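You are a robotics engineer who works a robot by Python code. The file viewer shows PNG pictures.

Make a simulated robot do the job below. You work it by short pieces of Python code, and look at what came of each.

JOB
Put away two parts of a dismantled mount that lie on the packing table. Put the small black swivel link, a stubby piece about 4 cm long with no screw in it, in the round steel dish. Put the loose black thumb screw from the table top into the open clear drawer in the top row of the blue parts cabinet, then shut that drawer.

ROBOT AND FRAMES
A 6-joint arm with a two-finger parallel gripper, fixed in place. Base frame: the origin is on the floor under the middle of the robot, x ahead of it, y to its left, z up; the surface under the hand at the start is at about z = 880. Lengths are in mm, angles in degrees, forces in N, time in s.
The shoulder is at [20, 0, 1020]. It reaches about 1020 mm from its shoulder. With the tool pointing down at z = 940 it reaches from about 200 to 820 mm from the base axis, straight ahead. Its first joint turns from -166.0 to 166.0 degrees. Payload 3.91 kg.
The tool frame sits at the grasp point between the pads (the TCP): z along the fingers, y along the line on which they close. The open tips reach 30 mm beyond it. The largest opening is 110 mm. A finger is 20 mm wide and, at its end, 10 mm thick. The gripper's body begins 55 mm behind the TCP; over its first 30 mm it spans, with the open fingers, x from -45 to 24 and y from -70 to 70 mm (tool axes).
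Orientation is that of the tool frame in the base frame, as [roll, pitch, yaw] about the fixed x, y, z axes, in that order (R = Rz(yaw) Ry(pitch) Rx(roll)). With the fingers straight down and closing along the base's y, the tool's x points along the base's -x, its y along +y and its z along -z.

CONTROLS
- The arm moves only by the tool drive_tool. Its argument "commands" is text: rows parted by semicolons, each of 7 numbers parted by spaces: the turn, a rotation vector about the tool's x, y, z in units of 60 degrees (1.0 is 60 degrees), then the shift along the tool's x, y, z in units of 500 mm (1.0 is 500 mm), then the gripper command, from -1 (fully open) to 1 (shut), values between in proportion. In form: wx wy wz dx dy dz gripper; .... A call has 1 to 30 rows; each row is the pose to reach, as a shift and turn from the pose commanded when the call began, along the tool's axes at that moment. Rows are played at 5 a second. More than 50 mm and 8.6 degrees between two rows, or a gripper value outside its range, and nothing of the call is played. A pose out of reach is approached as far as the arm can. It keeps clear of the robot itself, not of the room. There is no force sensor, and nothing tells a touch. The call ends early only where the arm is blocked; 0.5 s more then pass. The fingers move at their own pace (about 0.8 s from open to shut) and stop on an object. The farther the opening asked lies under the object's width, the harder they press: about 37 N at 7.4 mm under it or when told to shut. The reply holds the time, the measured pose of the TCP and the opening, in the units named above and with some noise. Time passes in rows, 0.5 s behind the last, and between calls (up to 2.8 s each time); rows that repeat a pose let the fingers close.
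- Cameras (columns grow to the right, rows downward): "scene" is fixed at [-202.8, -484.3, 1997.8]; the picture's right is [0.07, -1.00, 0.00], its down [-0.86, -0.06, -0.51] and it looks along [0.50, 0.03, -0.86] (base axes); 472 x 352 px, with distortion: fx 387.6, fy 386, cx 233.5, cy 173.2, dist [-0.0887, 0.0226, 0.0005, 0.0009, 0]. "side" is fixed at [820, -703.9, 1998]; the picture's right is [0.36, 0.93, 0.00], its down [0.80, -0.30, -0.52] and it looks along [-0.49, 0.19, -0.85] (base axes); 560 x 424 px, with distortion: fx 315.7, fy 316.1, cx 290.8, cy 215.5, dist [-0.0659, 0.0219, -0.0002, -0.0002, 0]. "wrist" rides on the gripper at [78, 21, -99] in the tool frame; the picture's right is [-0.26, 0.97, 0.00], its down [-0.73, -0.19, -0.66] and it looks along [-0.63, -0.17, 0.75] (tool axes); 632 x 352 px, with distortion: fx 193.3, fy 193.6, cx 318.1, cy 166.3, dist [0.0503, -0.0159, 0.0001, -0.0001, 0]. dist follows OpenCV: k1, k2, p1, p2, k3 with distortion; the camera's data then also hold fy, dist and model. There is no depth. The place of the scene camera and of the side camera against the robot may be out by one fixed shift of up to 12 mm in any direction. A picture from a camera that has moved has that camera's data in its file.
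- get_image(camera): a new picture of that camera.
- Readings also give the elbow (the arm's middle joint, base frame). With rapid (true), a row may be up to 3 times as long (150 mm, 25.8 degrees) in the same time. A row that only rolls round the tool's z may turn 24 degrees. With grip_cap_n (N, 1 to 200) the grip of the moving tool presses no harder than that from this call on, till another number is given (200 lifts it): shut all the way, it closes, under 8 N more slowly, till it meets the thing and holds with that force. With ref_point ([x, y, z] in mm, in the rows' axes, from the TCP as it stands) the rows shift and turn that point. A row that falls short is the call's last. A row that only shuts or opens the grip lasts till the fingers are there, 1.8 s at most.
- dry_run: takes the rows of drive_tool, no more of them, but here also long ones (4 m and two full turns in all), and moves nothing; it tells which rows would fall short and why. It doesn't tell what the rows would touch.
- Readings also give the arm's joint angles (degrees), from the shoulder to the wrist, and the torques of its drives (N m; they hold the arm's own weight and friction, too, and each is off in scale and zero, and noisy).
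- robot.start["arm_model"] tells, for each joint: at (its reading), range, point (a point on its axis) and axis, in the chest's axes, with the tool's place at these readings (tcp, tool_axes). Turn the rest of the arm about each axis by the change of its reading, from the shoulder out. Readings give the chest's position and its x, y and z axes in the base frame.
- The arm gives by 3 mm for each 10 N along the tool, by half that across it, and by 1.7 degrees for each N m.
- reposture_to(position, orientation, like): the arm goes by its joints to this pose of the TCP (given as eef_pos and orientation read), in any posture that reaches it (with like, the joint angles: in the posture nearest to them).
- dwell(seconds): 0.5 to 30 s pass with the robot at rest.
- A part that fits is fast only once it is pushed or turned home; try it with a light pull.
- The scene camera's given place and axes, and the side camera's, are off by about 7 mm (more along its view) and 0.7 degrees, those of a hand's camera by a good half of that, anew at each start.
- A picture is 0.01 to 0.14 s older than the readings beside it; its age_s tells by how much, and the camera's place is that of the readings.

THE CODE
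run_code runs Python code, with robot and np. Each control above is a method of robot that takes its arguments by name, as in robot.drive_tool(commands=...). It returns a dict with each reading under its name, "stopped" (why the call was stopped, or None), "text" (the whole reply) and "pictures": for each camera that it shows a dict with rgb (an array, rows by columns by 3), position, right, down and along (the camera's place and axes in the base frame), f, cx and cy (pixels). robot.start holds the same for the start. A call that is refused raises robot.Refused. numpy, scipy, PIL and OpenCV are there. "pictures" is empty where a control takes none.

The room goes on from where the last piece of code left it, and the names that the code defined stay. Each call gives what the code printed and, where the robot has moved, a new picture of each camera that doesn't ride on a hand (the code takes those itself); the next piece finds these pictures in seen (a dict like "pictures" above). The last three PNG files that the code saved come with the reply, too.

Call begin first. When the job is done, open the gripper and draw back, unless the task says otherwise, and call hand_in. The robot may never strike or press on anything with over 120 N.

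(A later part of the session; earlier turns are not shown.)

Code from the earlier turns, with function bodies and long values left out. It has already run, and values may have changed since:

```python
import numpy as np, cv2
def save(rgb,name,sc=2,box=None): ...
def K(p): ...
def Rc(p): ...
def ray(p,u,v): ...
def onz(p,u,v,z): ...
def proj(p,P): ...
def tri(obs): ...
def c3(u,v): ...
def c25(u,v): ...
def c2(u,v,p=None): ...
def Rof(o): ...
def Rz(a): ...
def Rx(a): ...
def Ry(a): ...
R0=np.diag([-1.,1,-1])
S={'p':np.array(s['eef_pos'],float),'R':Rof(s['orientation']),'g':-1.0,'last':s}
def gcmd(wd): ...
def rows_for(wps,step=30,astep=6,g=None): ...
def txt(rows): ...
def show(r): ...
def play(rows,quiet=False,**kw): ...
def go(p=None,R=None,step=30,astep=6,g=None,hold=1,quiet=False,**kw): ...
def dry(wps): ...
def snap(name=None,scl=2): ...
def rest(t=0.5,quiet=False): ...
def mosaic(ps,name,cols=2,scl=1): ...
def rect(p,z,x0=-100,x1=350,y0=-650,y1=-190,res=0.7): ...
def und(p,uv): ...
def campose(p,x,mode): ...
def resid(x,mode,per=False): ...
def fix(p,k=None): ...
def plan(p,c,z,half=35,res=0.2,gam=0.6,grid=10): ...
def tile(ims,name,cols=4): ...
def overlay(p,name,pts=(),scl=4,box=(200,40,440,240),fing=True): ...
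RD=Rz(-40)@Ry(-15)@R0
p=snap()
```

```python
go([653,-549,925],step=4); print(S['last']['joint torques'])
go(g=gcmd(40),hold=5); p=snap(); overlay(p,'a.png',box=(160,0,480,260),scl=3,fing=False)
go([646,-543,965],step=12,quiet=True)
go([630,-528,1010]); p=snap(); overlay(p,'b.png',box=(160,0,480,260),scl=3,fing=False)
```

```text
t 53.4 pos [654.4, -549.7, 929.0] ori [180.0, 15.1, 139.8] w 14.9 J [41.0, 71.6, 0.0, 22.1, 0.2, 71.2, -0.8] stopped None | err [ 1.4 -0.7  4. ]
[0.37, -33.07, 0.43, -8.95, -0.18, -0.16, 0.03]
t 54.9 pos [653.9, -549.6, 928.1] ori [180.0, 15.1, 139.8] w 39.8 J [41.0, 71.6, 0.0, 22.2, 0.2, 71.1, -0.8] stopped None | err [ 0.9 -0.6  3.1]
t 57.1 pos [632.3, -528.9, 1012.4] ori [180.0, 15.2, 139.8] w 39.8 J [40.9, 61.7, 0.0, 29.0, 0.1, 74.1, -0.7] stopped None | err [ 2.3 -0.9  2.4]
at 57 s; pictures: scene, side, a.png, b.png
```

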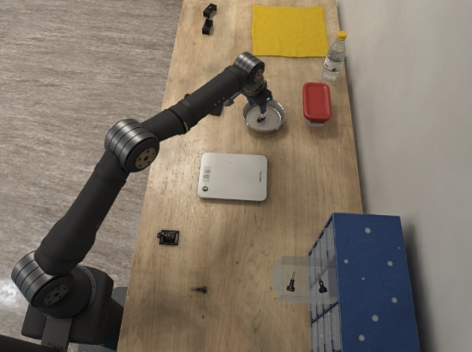

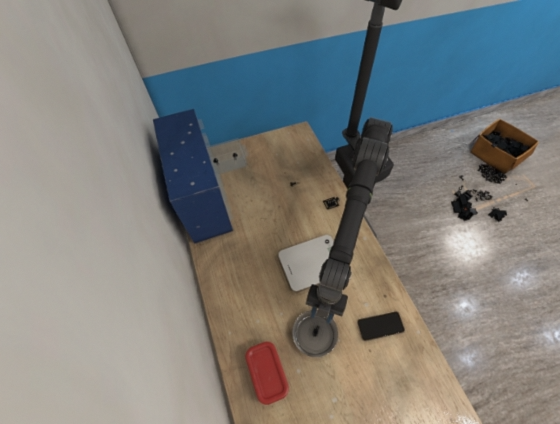

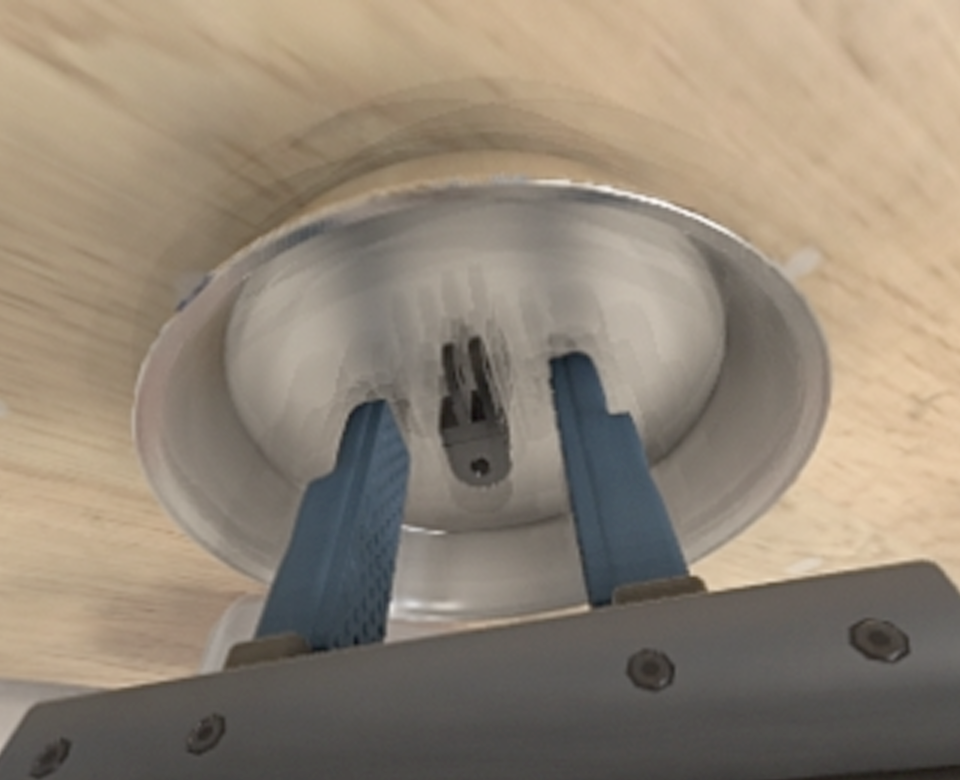

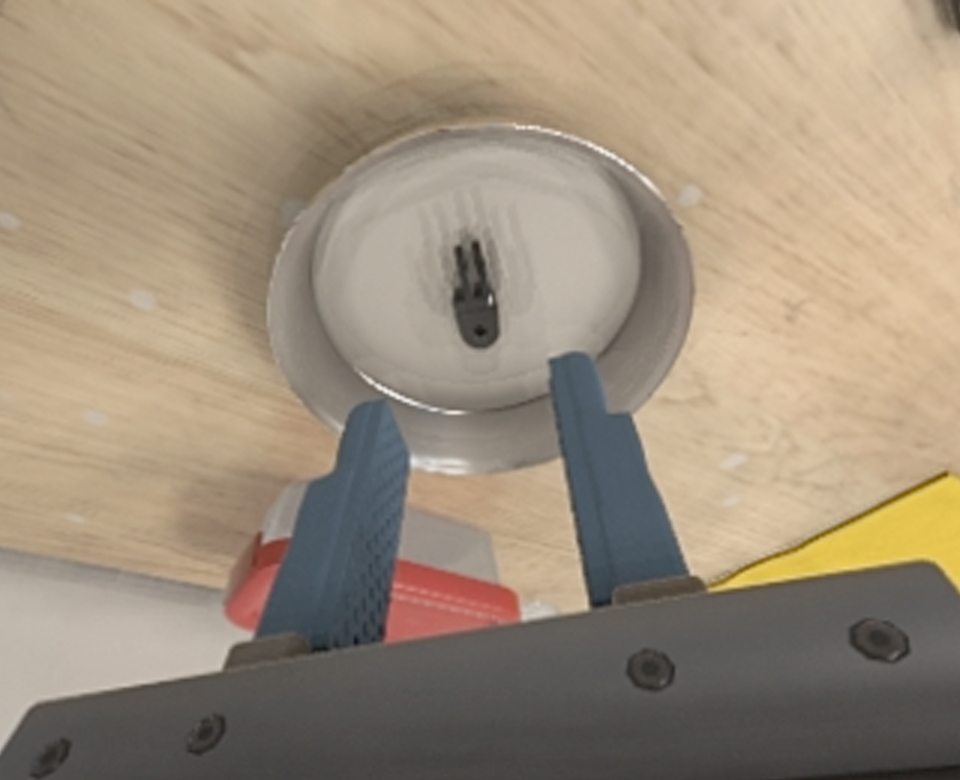

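```python
RW=Rz(-90)@R0
go([450,-420,1120],Rz(-45)@R0,g=-1,quiet=True)
go([200,-420,1270],Rz(-70)@R0,quiet=True)
dv=[]
for p,R in [([25,-500,1260],RW),([25,-580,1260],RW),([25,-650,1255],RW),([110,-590,1260],Rz(-115)@R0),([-50,-590,1260],Rz(-65)@R0),([25,-460,1250],RW),([25,-460,1150],RW)]:
    go(p,R,quiet=True);rest(); dv.append(snap())
mosaic(dv[:4],'a.png',2,1.3);mosaic(dv[4:],'b.png',2,1.3)
```

```text
t 64.0 pos [24.8, -498.3, 1262.1] ori [179.6, 0.0, 90.0] w 109.6 J [89.5, 17.6, 0.0, 62.7, 0.3, 99.7, 0.6] stopped None | err [-0.2  1.7  2.1]
t 65.4 pos [24.2, -579.2, 1260.5] ori [179.6, 0.0, 90.0] w 109.6 J [89.6, 30.0, 0.0, 46.3, 0.3, 103.7, 0.5] stopped None | err [-0.8  0.8  0.5]
t 67.0 pos [21.7, -646.8, 1255.1] ori [179.6, 0.0, 90.0] w 109.6 J [89.9, 42.5, 0.0, 27.2, 0.3, 110.3, 0.2] stopped None | err [-3.3  3.2  0.1]
t 68.9 pos [106.8, -589.9, 1261.5] ori [179.4, -0.1, 65.0] w 109.6 J [81.8, 32.6, 0.0, 42.1, 0.4, 105.1, 33.3] stopped None | err [-3.2  0.1  1.5]
t 71.6 pos [-51.1, -590.6, 1259.9] ori [179.7, 0.3, 114.5] w 109.6 J [97.1, 32.5, 0.0, 42.5, 0.4, 104.9, -31.6] stopped None | err [-1.1 -0.6 -0.1]
t 73.7 pos [23.5, -461.5, 1251.3] ori [179.6, -0.2, 89.9] w 109.6 J [89.6, 12.5, 0.0, 70.4, 0.4, 97.3, 0.5] stopped None | err [-1.5 -1.5  1.3]
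t 75.5 pos [27.1, -458.8, 1149.6] ori [179.7, -0.2, 90.0] w 109.6 J [89.2, 13.2, 0.0, 84.3, 0.4, 82.7, 0.8] stopped None | err [ 2.1  1.2 -0.4]
at 76 s; pictures: scene, side, a.png, b.png
```

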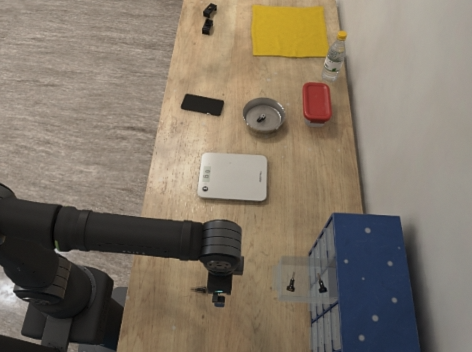

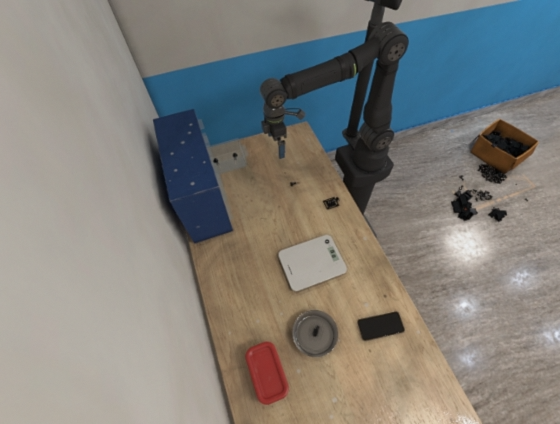

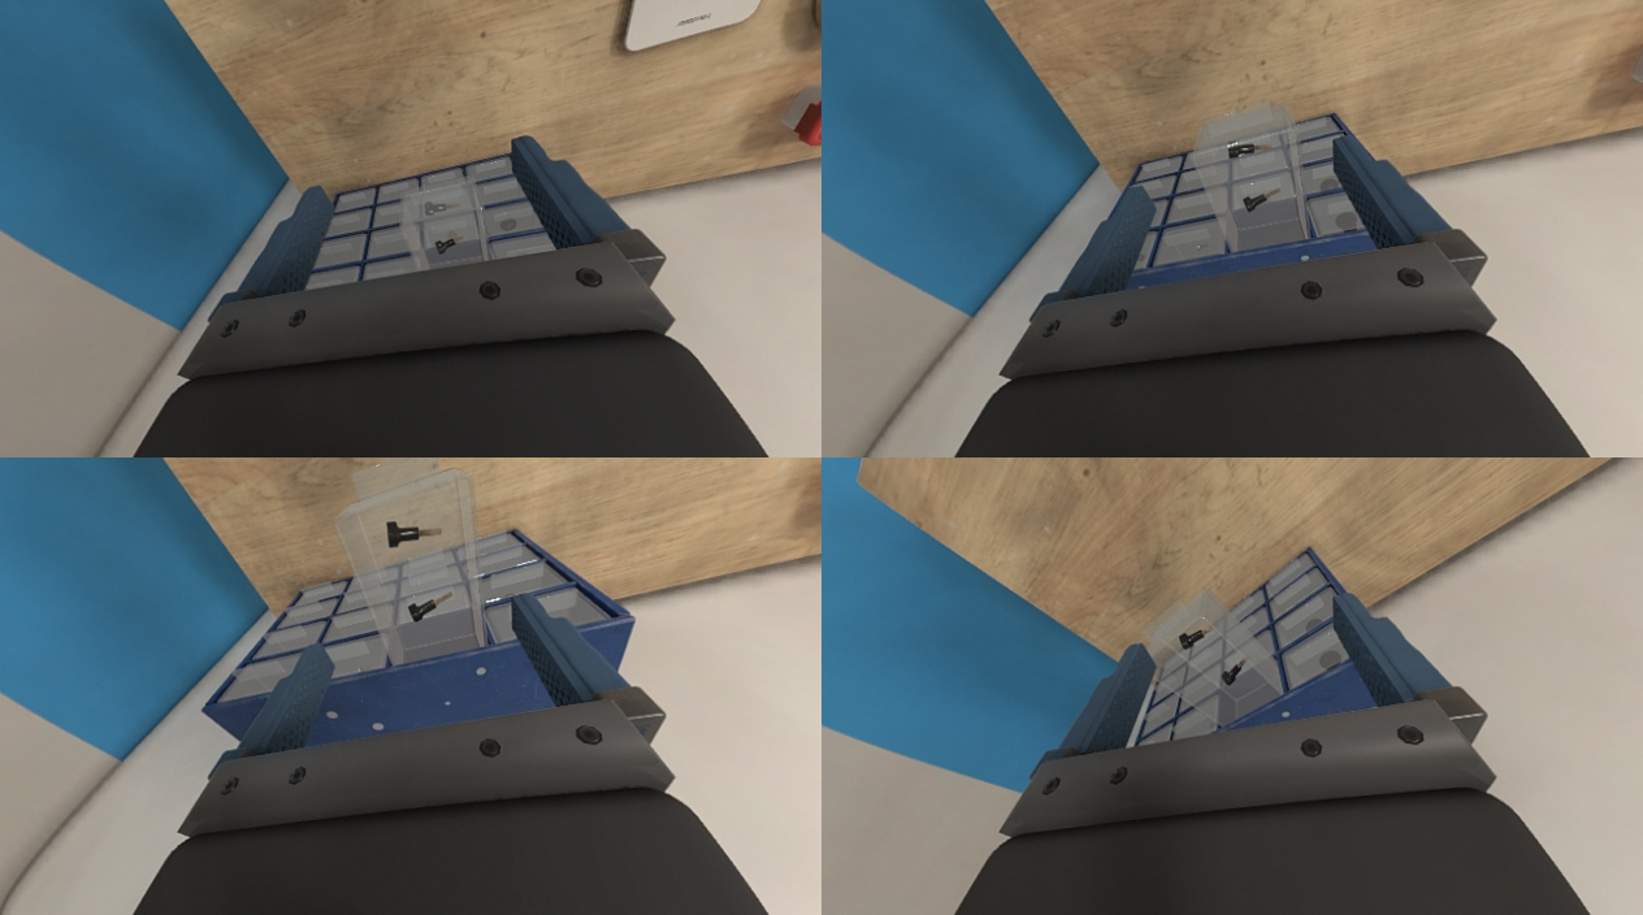

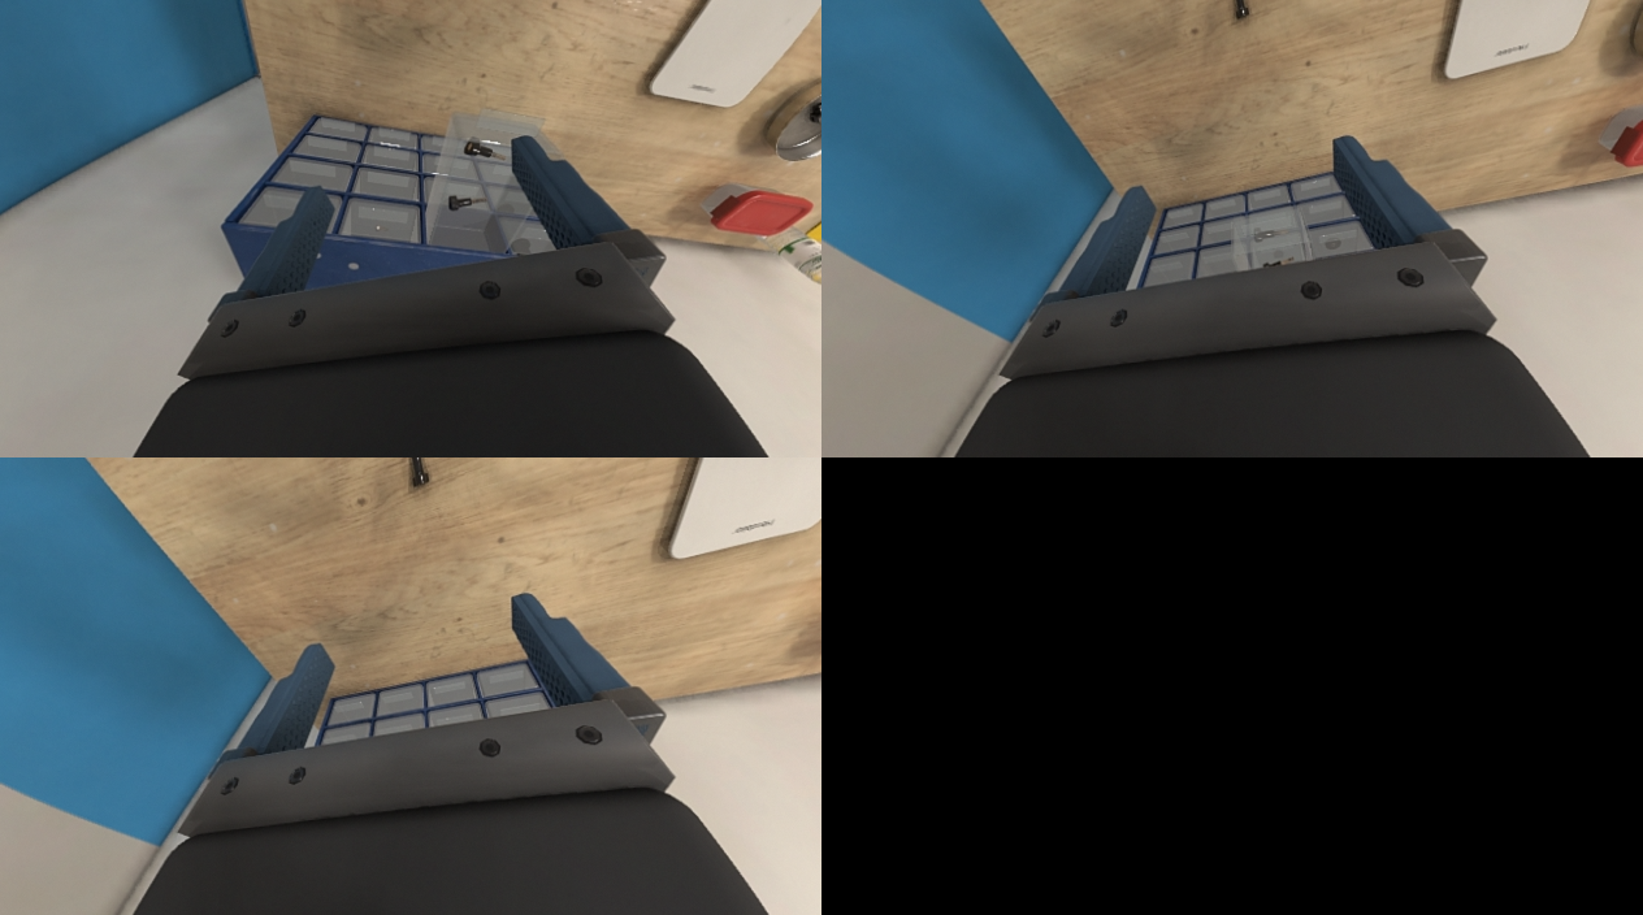

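```python
RT=Rz(-90)@Ry(-40)@R0
for p,R in [([25,-470,1170],RT),([25,-500,1200],RT),([90,-500,1160],Rz(-110)@Ry(-40)@R0),([170,-560,1170],Rz(-145)@Ry(-25)@R0)]:
    if p[0]==170: go([170,-490,1170],R,quiet=True)
    go(p,R,quiet=True);rest(); dv.append(snap())
def crop(p,box,scl,gam=0.8):
    im=cv2.resize(np.asarray(p['rgb'])[box[1]:box[3],box[0]:box[2]],None,fx=scl,fy=scl,interpolation=cv2.INTER_CUBIC)
    return (255*(im/255.)**gam).astype(np.uint8)
B=(210,30,430,230)
tile([crop(dv[k],B,4) for k in (7,8)],'a.png',2)
tile([crop(dv[k],B,4) for k in (9,10)],'b.png',2)
tile([crop(dv[k],(210,0,430,200),4) for k in (1,2)],'c.png',2)
```

```text
t 77.9 pos [25.6, -470.1, 1170.6] ori [179.9, 40.2, 89.9] w 109.6 J [89.2, -2.3, 0.0, 104.2, -0.7, 38.0, 1.2] stopped None | err [ 0.6 -0.1  0.6]
t 79.5 pos [24.7, -496.9, 1200.9] ori [179.9, 40.2, 89.9] w 109.6 J [89.0, 0.5, 0.0, 97.2, -0.8, 42.3, 1.3] stopped None | err [-0.3  3.1  0.9]
t 81.4 pos [90.5, -501.2, 1161.0] ori [179.8, 40.0, 69.8] w 109.6 J [73.2, 5.8, 0.0, 97.7, -31.6, 47.2, 52.7] stopped None | err [ 0.5 -1.2  1. ]
t 85.0 pos [169.6, -559.6, 1171.1] ori [-180.0, 24.8, 35.1] w 109.6 J [66.6, 26.2, 0.0, 67.1, -24.5, 82.1, 80.9] stopped None | err [-0.4  0.4  1.1]
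at 85 s; pictures: scene, side, a.png, b.png, c.png
```

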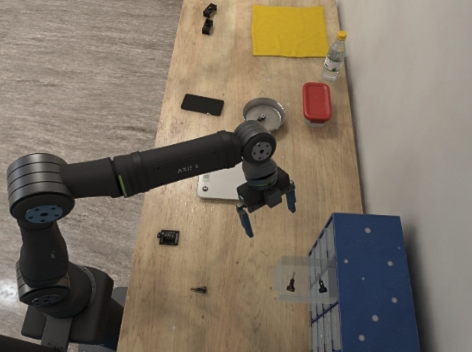

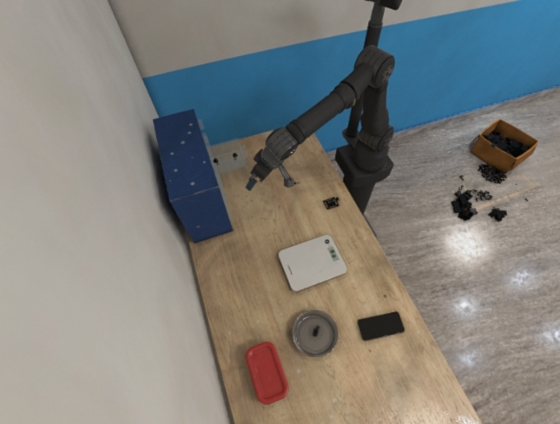

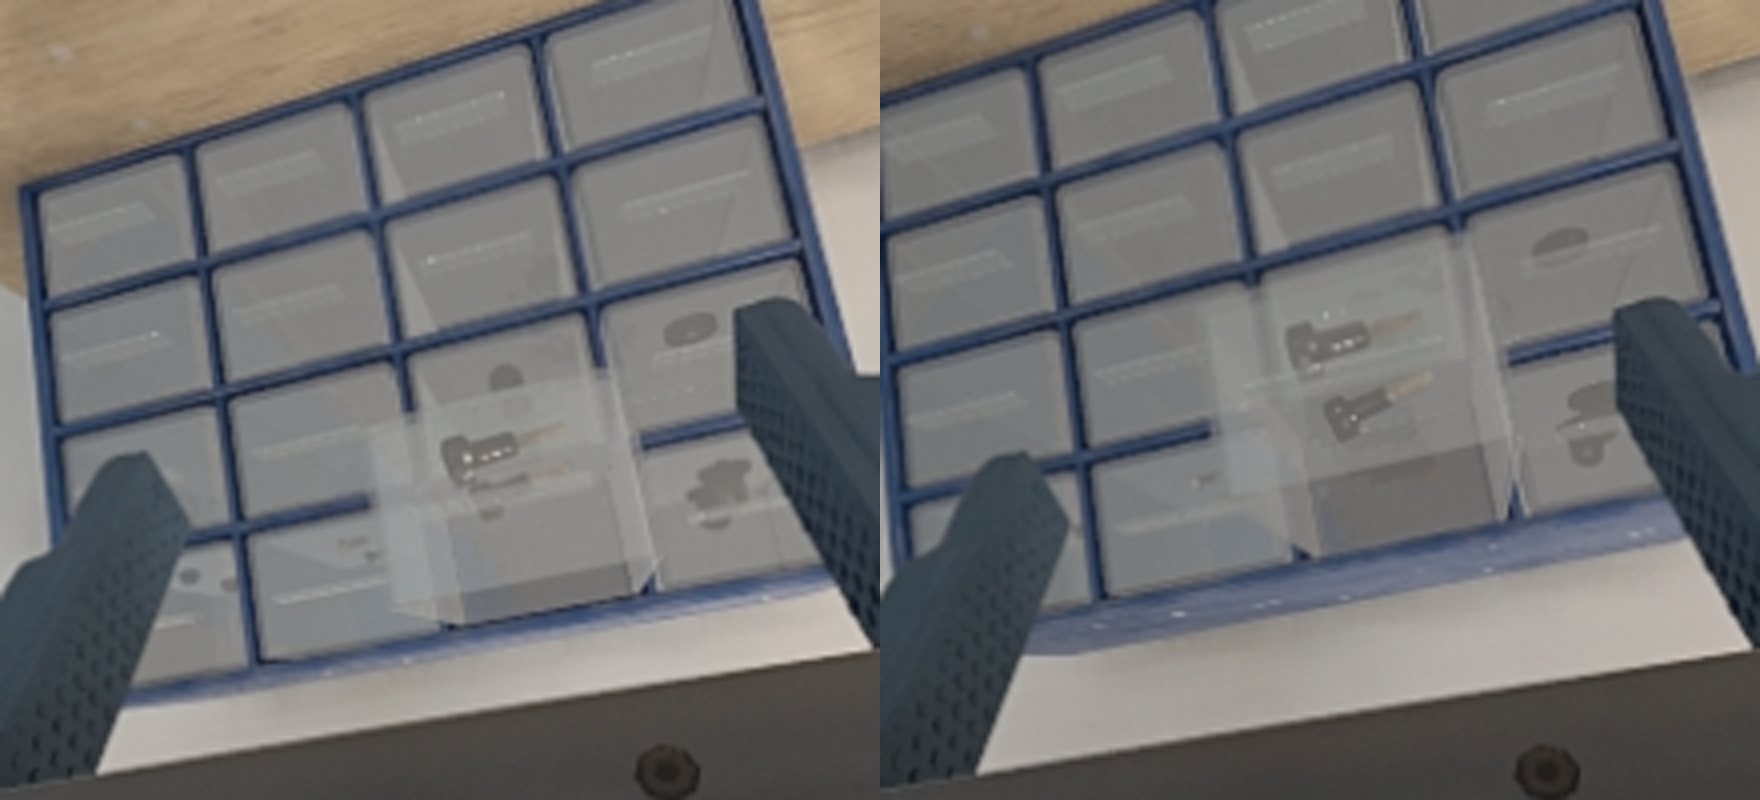

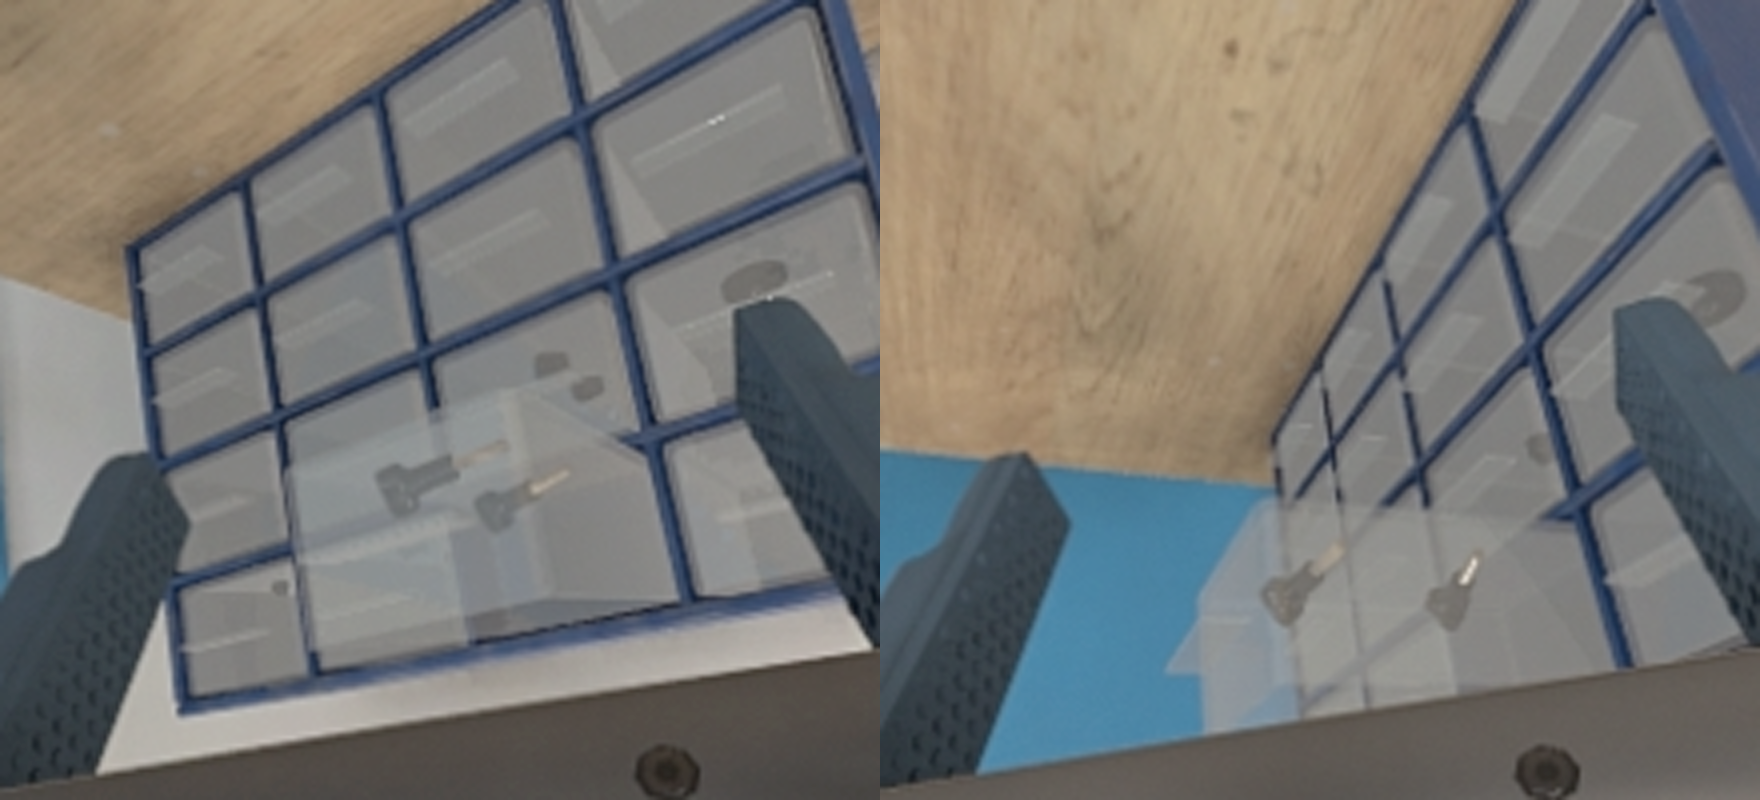

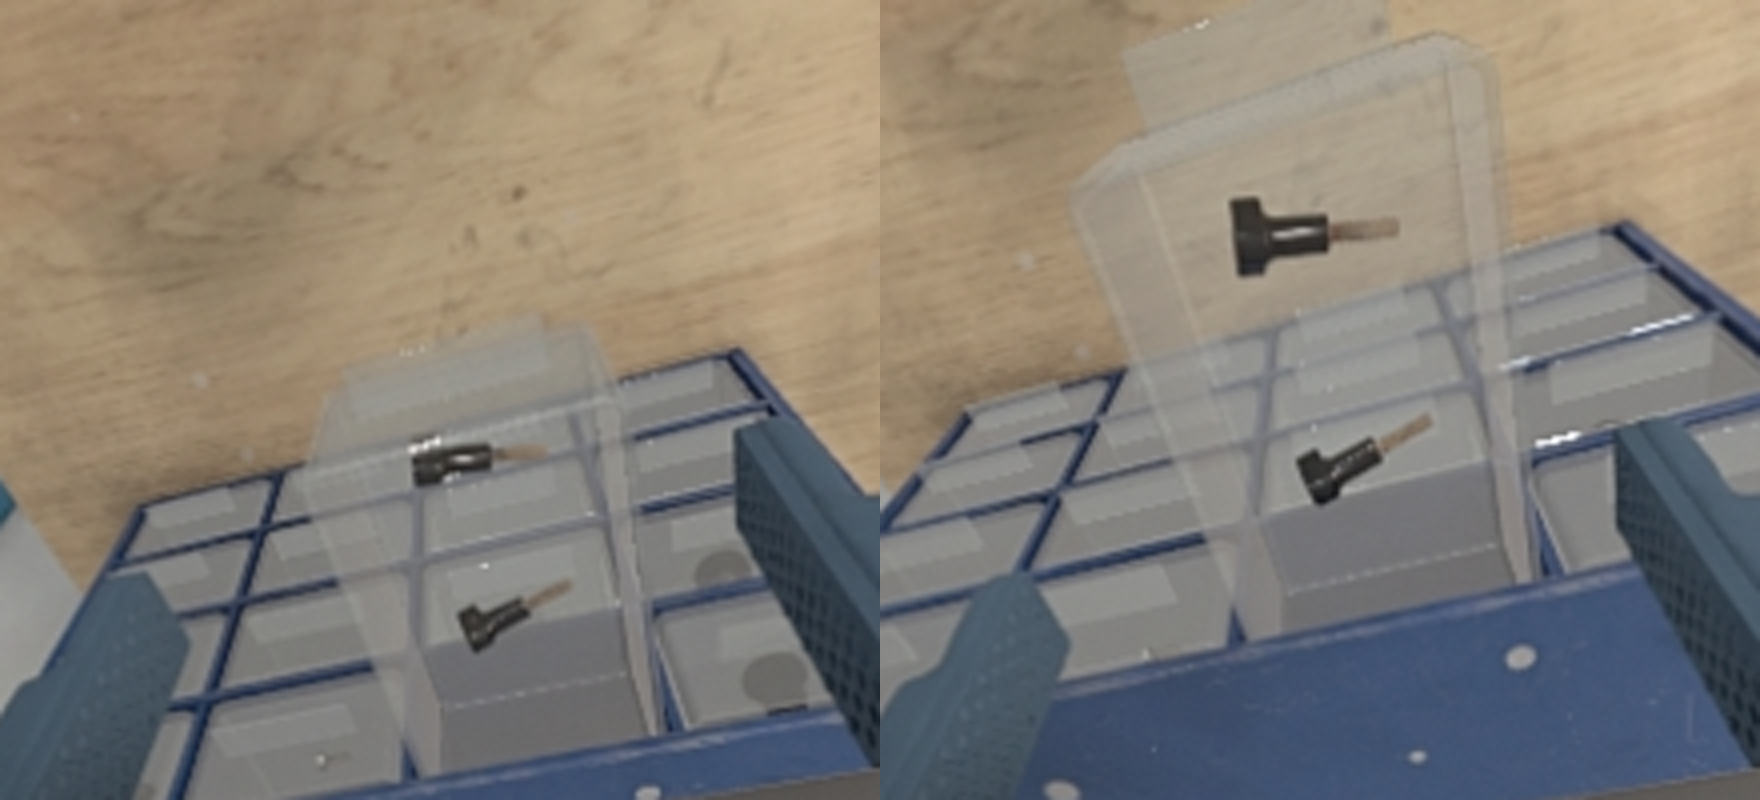

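```python
df=[fix(p) for p in dv]
def ob(k,x,y):
    y0=0 if k in(1,2) else 30
    return (df[k],210+(x+.5)/4-.5,y0+(y+.5)/4-.5)
feats={'s1':[(1,492,455),(2,448,231),(7,516,440),(8,488,333),(9,455,467),(10,431,570)],
's2':[(1,526,606),(2,497,450),(8,510,398),(9,527,490),(10,582,586)],
'g22':[(7,398,351),(8,370,275),(9,426,356)],
'g32':[(7,590,300),(8,575,215),(9,614,272),(10,653,345)],
'g33':[(9,652,440),(10,697,503)],
'g13':[(7,238,532),(8,203,460)],
'g11':[(7,203,265),(8,165,185),(9,260,297)],
'topL':[(2,192,195),(1,300,478)],'topR':[(2,620,70),(1,615,397),(9,470,642)],
'hL':[(2,245,50),(1,345,375),(10,285,672)],
'botR':[(2,558,33),(1,583,325),(9,510,392)],
'dot':[(2,640,657),(1,648,793)]}
for n,l in feats.items():
    P,e=tri([ob(*a) for a in l]);print(n,P,np.round(e,1))
```

```text
s1 [  33.56 -619.56 1116.52] [0.8 1.3 1.2 0.3 0.4 1.2]
s2 [  32.92 -683.62 1117.7 ] [0.9 0.6 1.6 2.3 0.8]
g22 [ -20.74 -714.84 1029.58] [1.3 1.8 1.5]
g32 [  77.82 -709.1  1030.26] [0.3 1.8 1.2 0.9]
g33 [  79.36 -707.12 1104.45] [0.6 0.6]
g13 [-110.58 -698.8  1108.99] [0.1 0.1]
g11 [-116.24 -708.79  959.24] [1.1 1.1 0.6]
topL [ -16.03 -589.65 1165.53] [0. 0.]
topR [  62.68 -583.   1180.16] [10.2  4.7 13.6]
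hL [   0.68 -571.68 1145.28] [0.7 1.5 0.9]
botR [  69.09 -588.78 1110.15] [1.7 0.6 1.5]
dot [  62.63 -726.24 1182.7 ] [0.5 0.5]
at 85 s; pictures: none, as the robot has not moved
```

```python
def boxlines(x0,x1,y0,y1,z0,z1):
    c=np.array([[x,y,z] for x in(x0,x1) for y in(y0,y1) for z in(z0,z1)],float)
    return [(c[i],c[j]) for i in range(8) for j in range(i+1,8) if bin(i^j).count('1')==1]
def draw(q,lines,box,scl=4):
    im=crop(q,box,scl).copy()
    for a,b in lines:
        for u,v in proj(q,np.linspace(a,b,14)):
            cv2.circle(im,(int((u-box[0]+.5)*scl),int((v-box[1]+.5)*scl)),1,(255,0,0),-1)
    return im
L=boxlines(-16,73,-709,-588,1108,1170)+boxlines(0,59,-588,-572,1145,1145)+[(np.array([-210,-709,1182.]),np.array([175,-709,1182.]))]
tile([draw(df[k],L,(230,0,430,200)) for k in (1,2,3,4)],'a.png',2)
tile([draw(df[k],L,(250,40,450,240)) for k in (7,8,9,10)],'b.png',2)
```

```text
at 85 s; pictures: a.png, b.png
```

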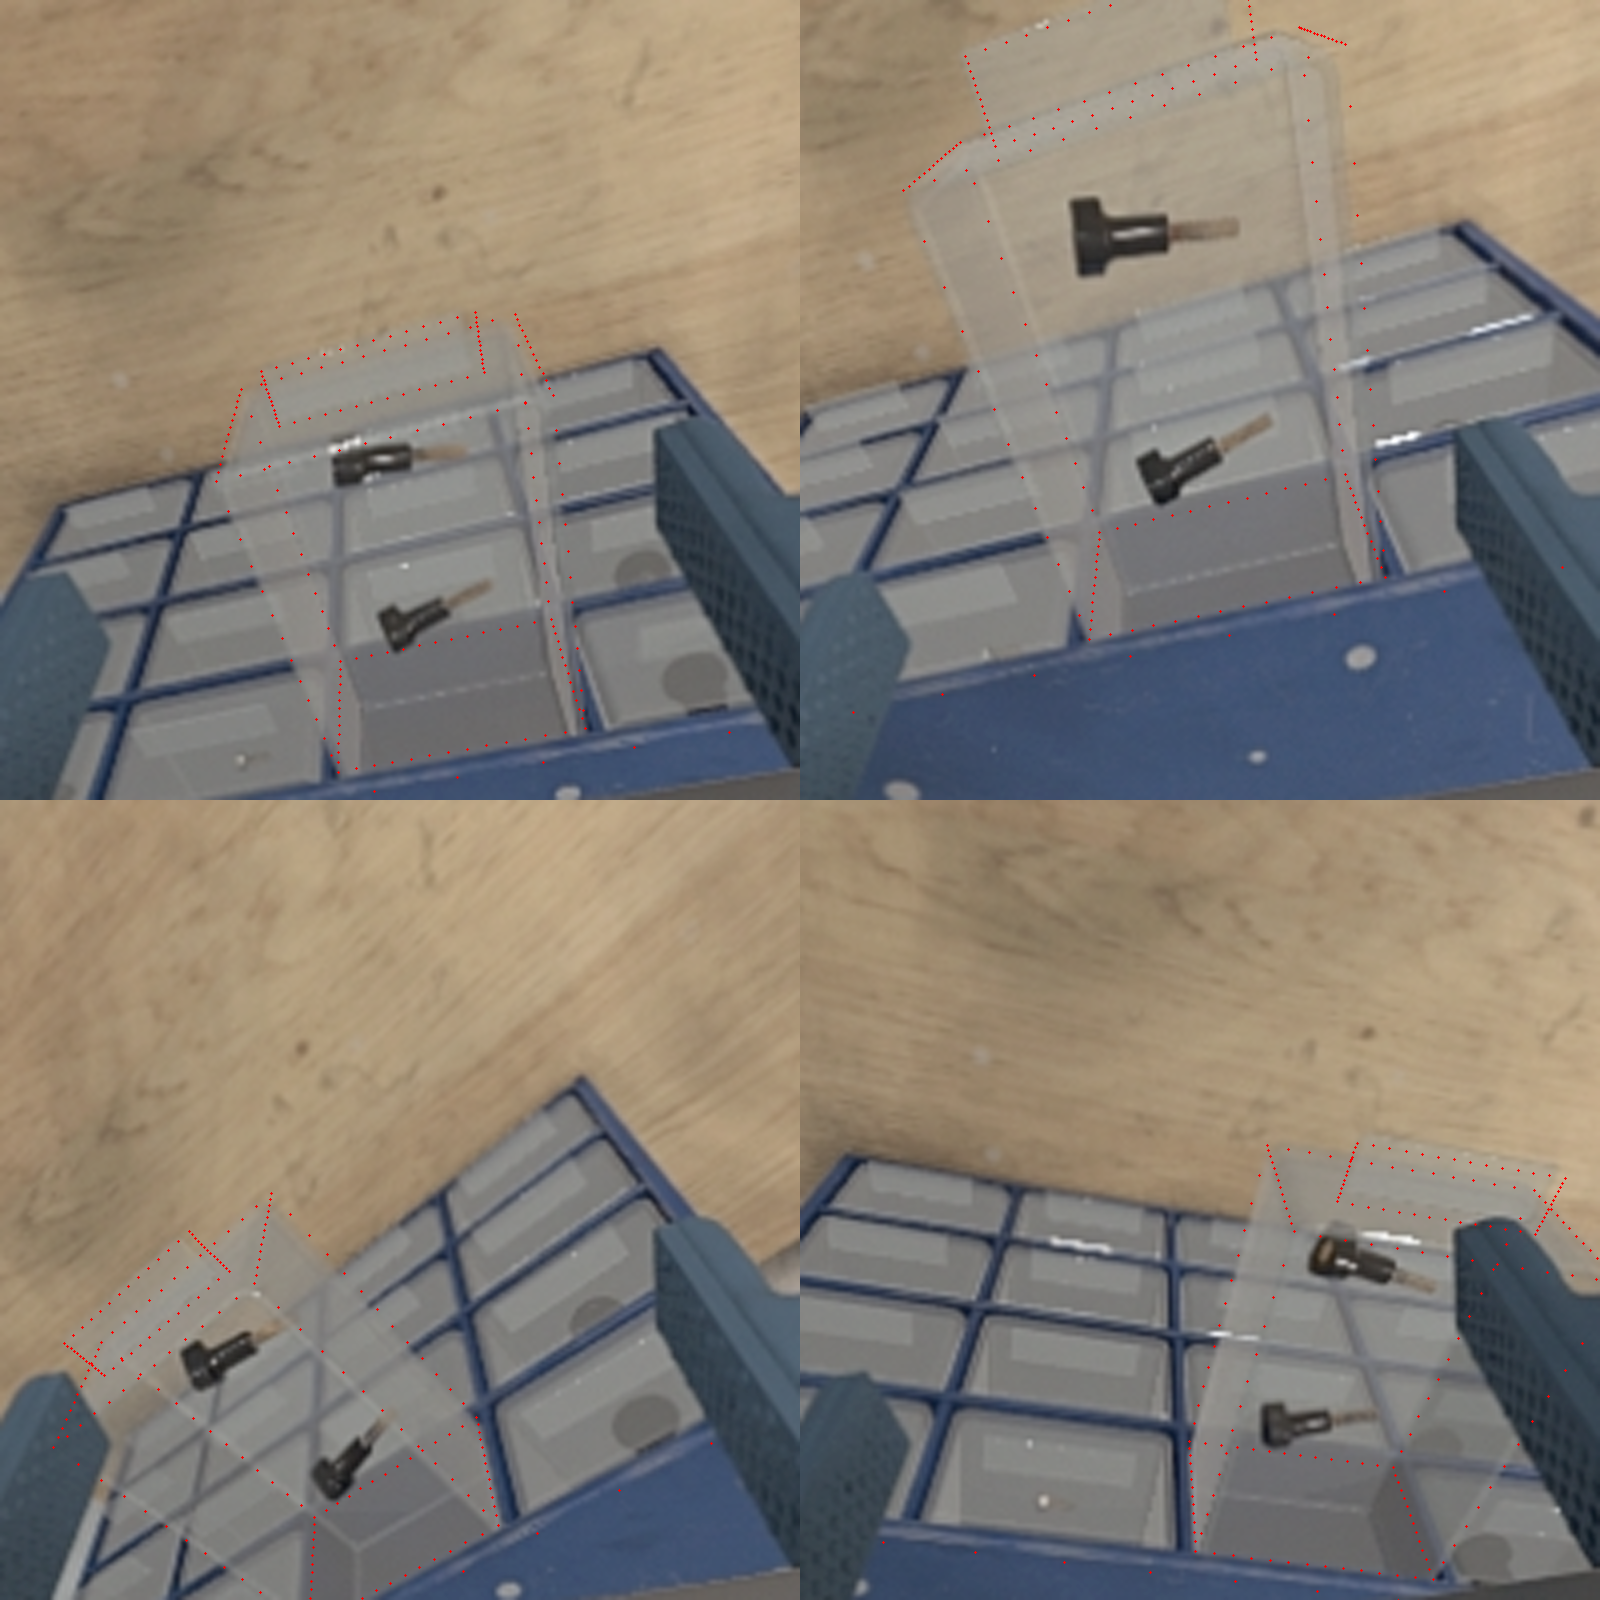

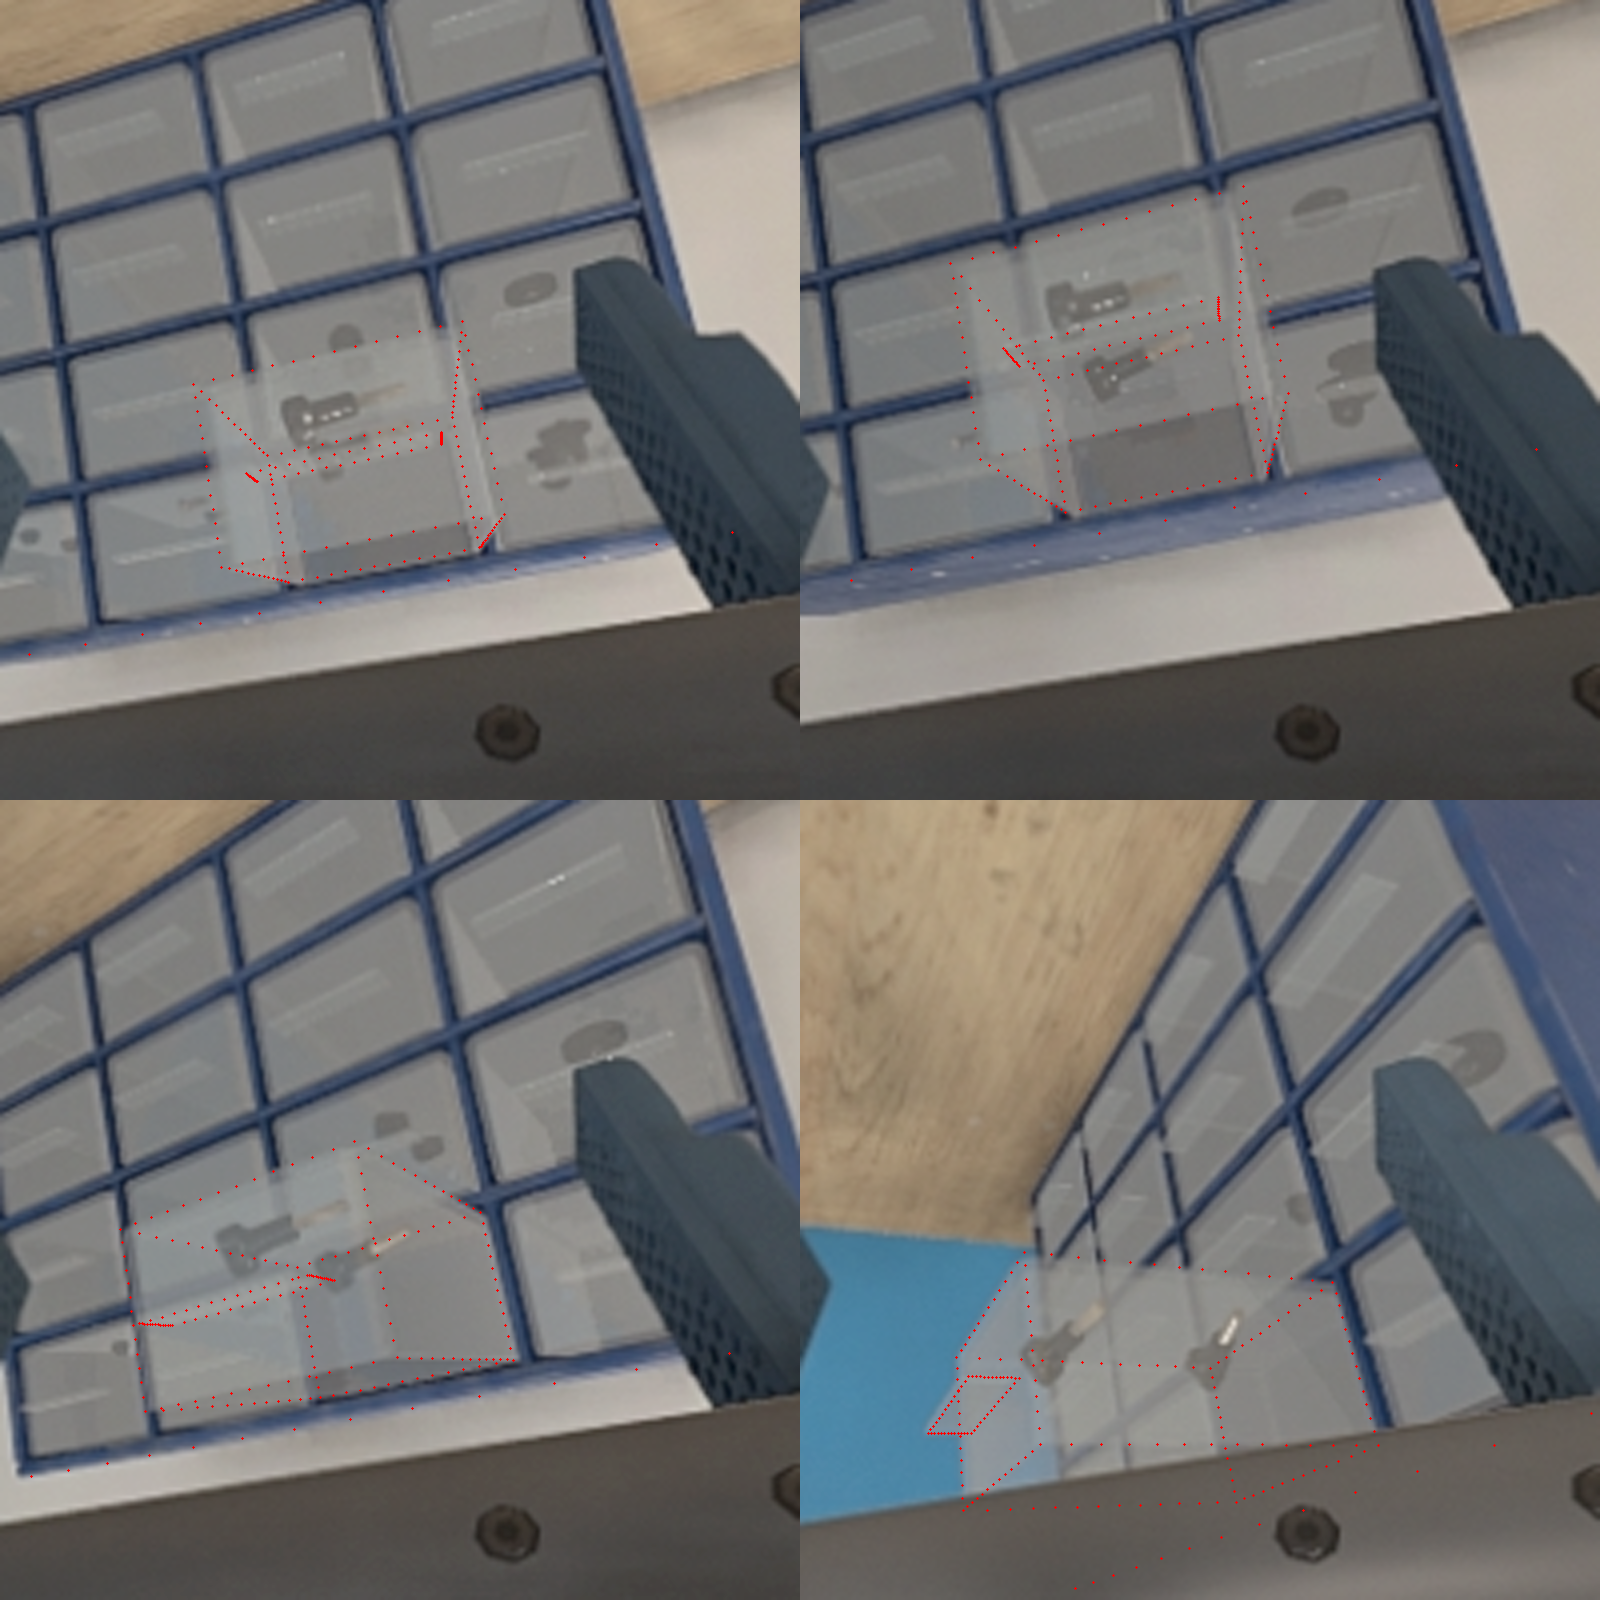

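```python
go([170,-450,1170],quiet=True)
go([80,-400,1080],RW,quiet=True,g=gcmd(36))
go([50,-387,980],RW,quiet=True); rest(); pa=snap()
go([50,-387,940],RW,step=12); rest(); pb=snap(); overlay(pb,'a.png',[[50,-387,887]])
tile([plan(fix(p),(50,-390),z) for p in (pa,pb) for z in (881,887,893)],'b.png',3)
```

```text
t 91.0 pos [52.8, -385.6, 979.1] ori [179.8, -0.1, 89.8] w 35.8 J [85.3, 14.2, 0.0, 110.2, 0.2, 55.6, 4.8] stopped None | err [ 2.8  1.4 -0.9]
t 92.3 pos [52.4, -387.2, 939.6] ori [179.8, -0.1, 89.8] w 35.8 J [85.3, 18.4, 0.0, 112.3, 0.2, 49.3, 4.7] stopped None | err [ 2.4 -0.2 -0.4]
t 92.8 pos [52.4, -387.3, 939.8] ori [179.8, -0.1, 89.8] w 35.8 J [85.3, 18.4, 0.0, 112.3, 0.2, 49.3, 4.7] stopped None | err [ 2.4 -0.3 -0.2]
at 93 s; pictures: scene, side, a.png, b.png
```

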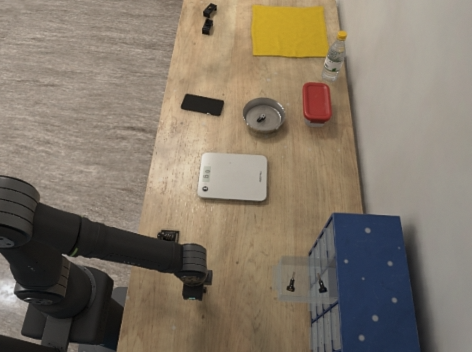

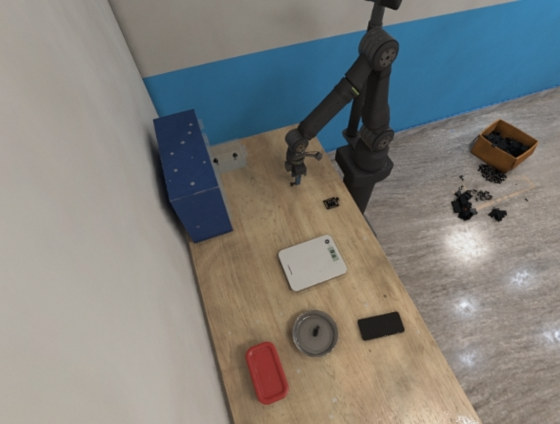

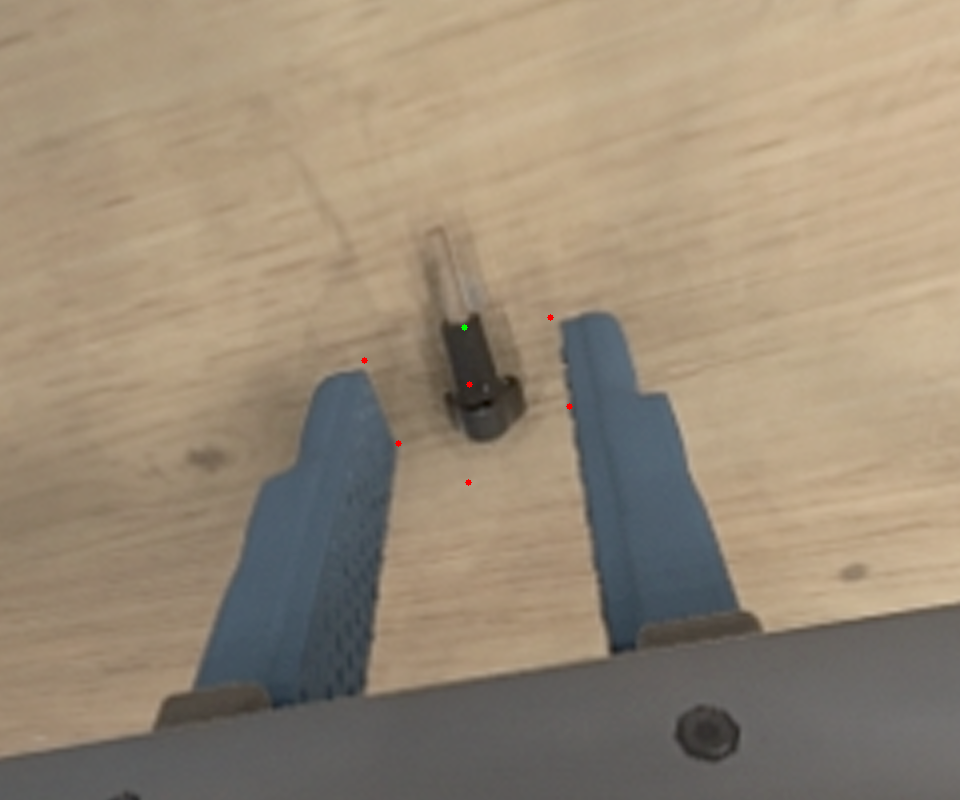

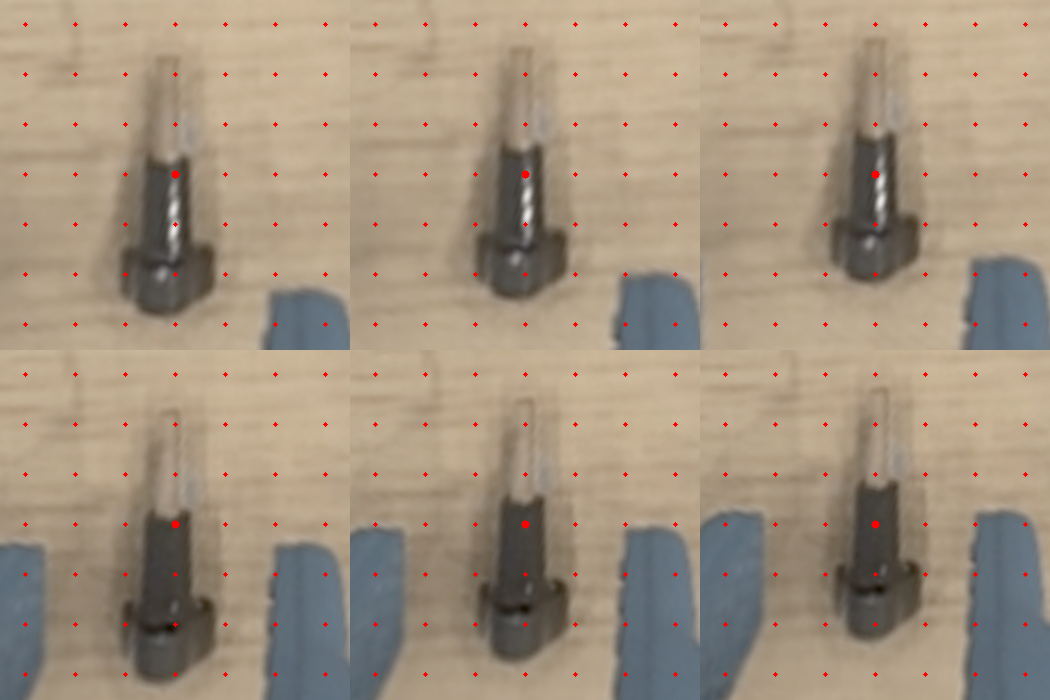

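```python
go([49,-388,920],step=6); print(S['last']['joint torques'])
go([49,-388,913.3],step=3); print(S['last']['joint torques'])
pb=snap(); overlay(pb,'a.png',[[49.5,-388,887]],scl=6,box=(240,70,400,200))
```

```text
t 94.0 pos [51.0, -387.0, 921.2] ori [179.8, -0.1, 89.8] w 35.8 J [85.6, 20.5, 0.0, 113.1, 0.2, 46.4, 4.4] stopped None | err [2.  1.  1.2]
[-0.07, -13.98, 0.31, -6.99, -0.01, 0.02, 0.04]
t 94.8 pos [50.5, -386.3, 913.5] ori [179.8, -0.1, 89.8] w 35.8 J [85.5, 21.4, 0.0, 113.4, 0.2, 45.2, 4.5] stopped None | err [1.5 1.7 0.2]
[-0.37, -14.25, 0.21, -6.12, -0.02, 0.04, 0.01]
at 95 s; pictures: scene, side, a.png
```

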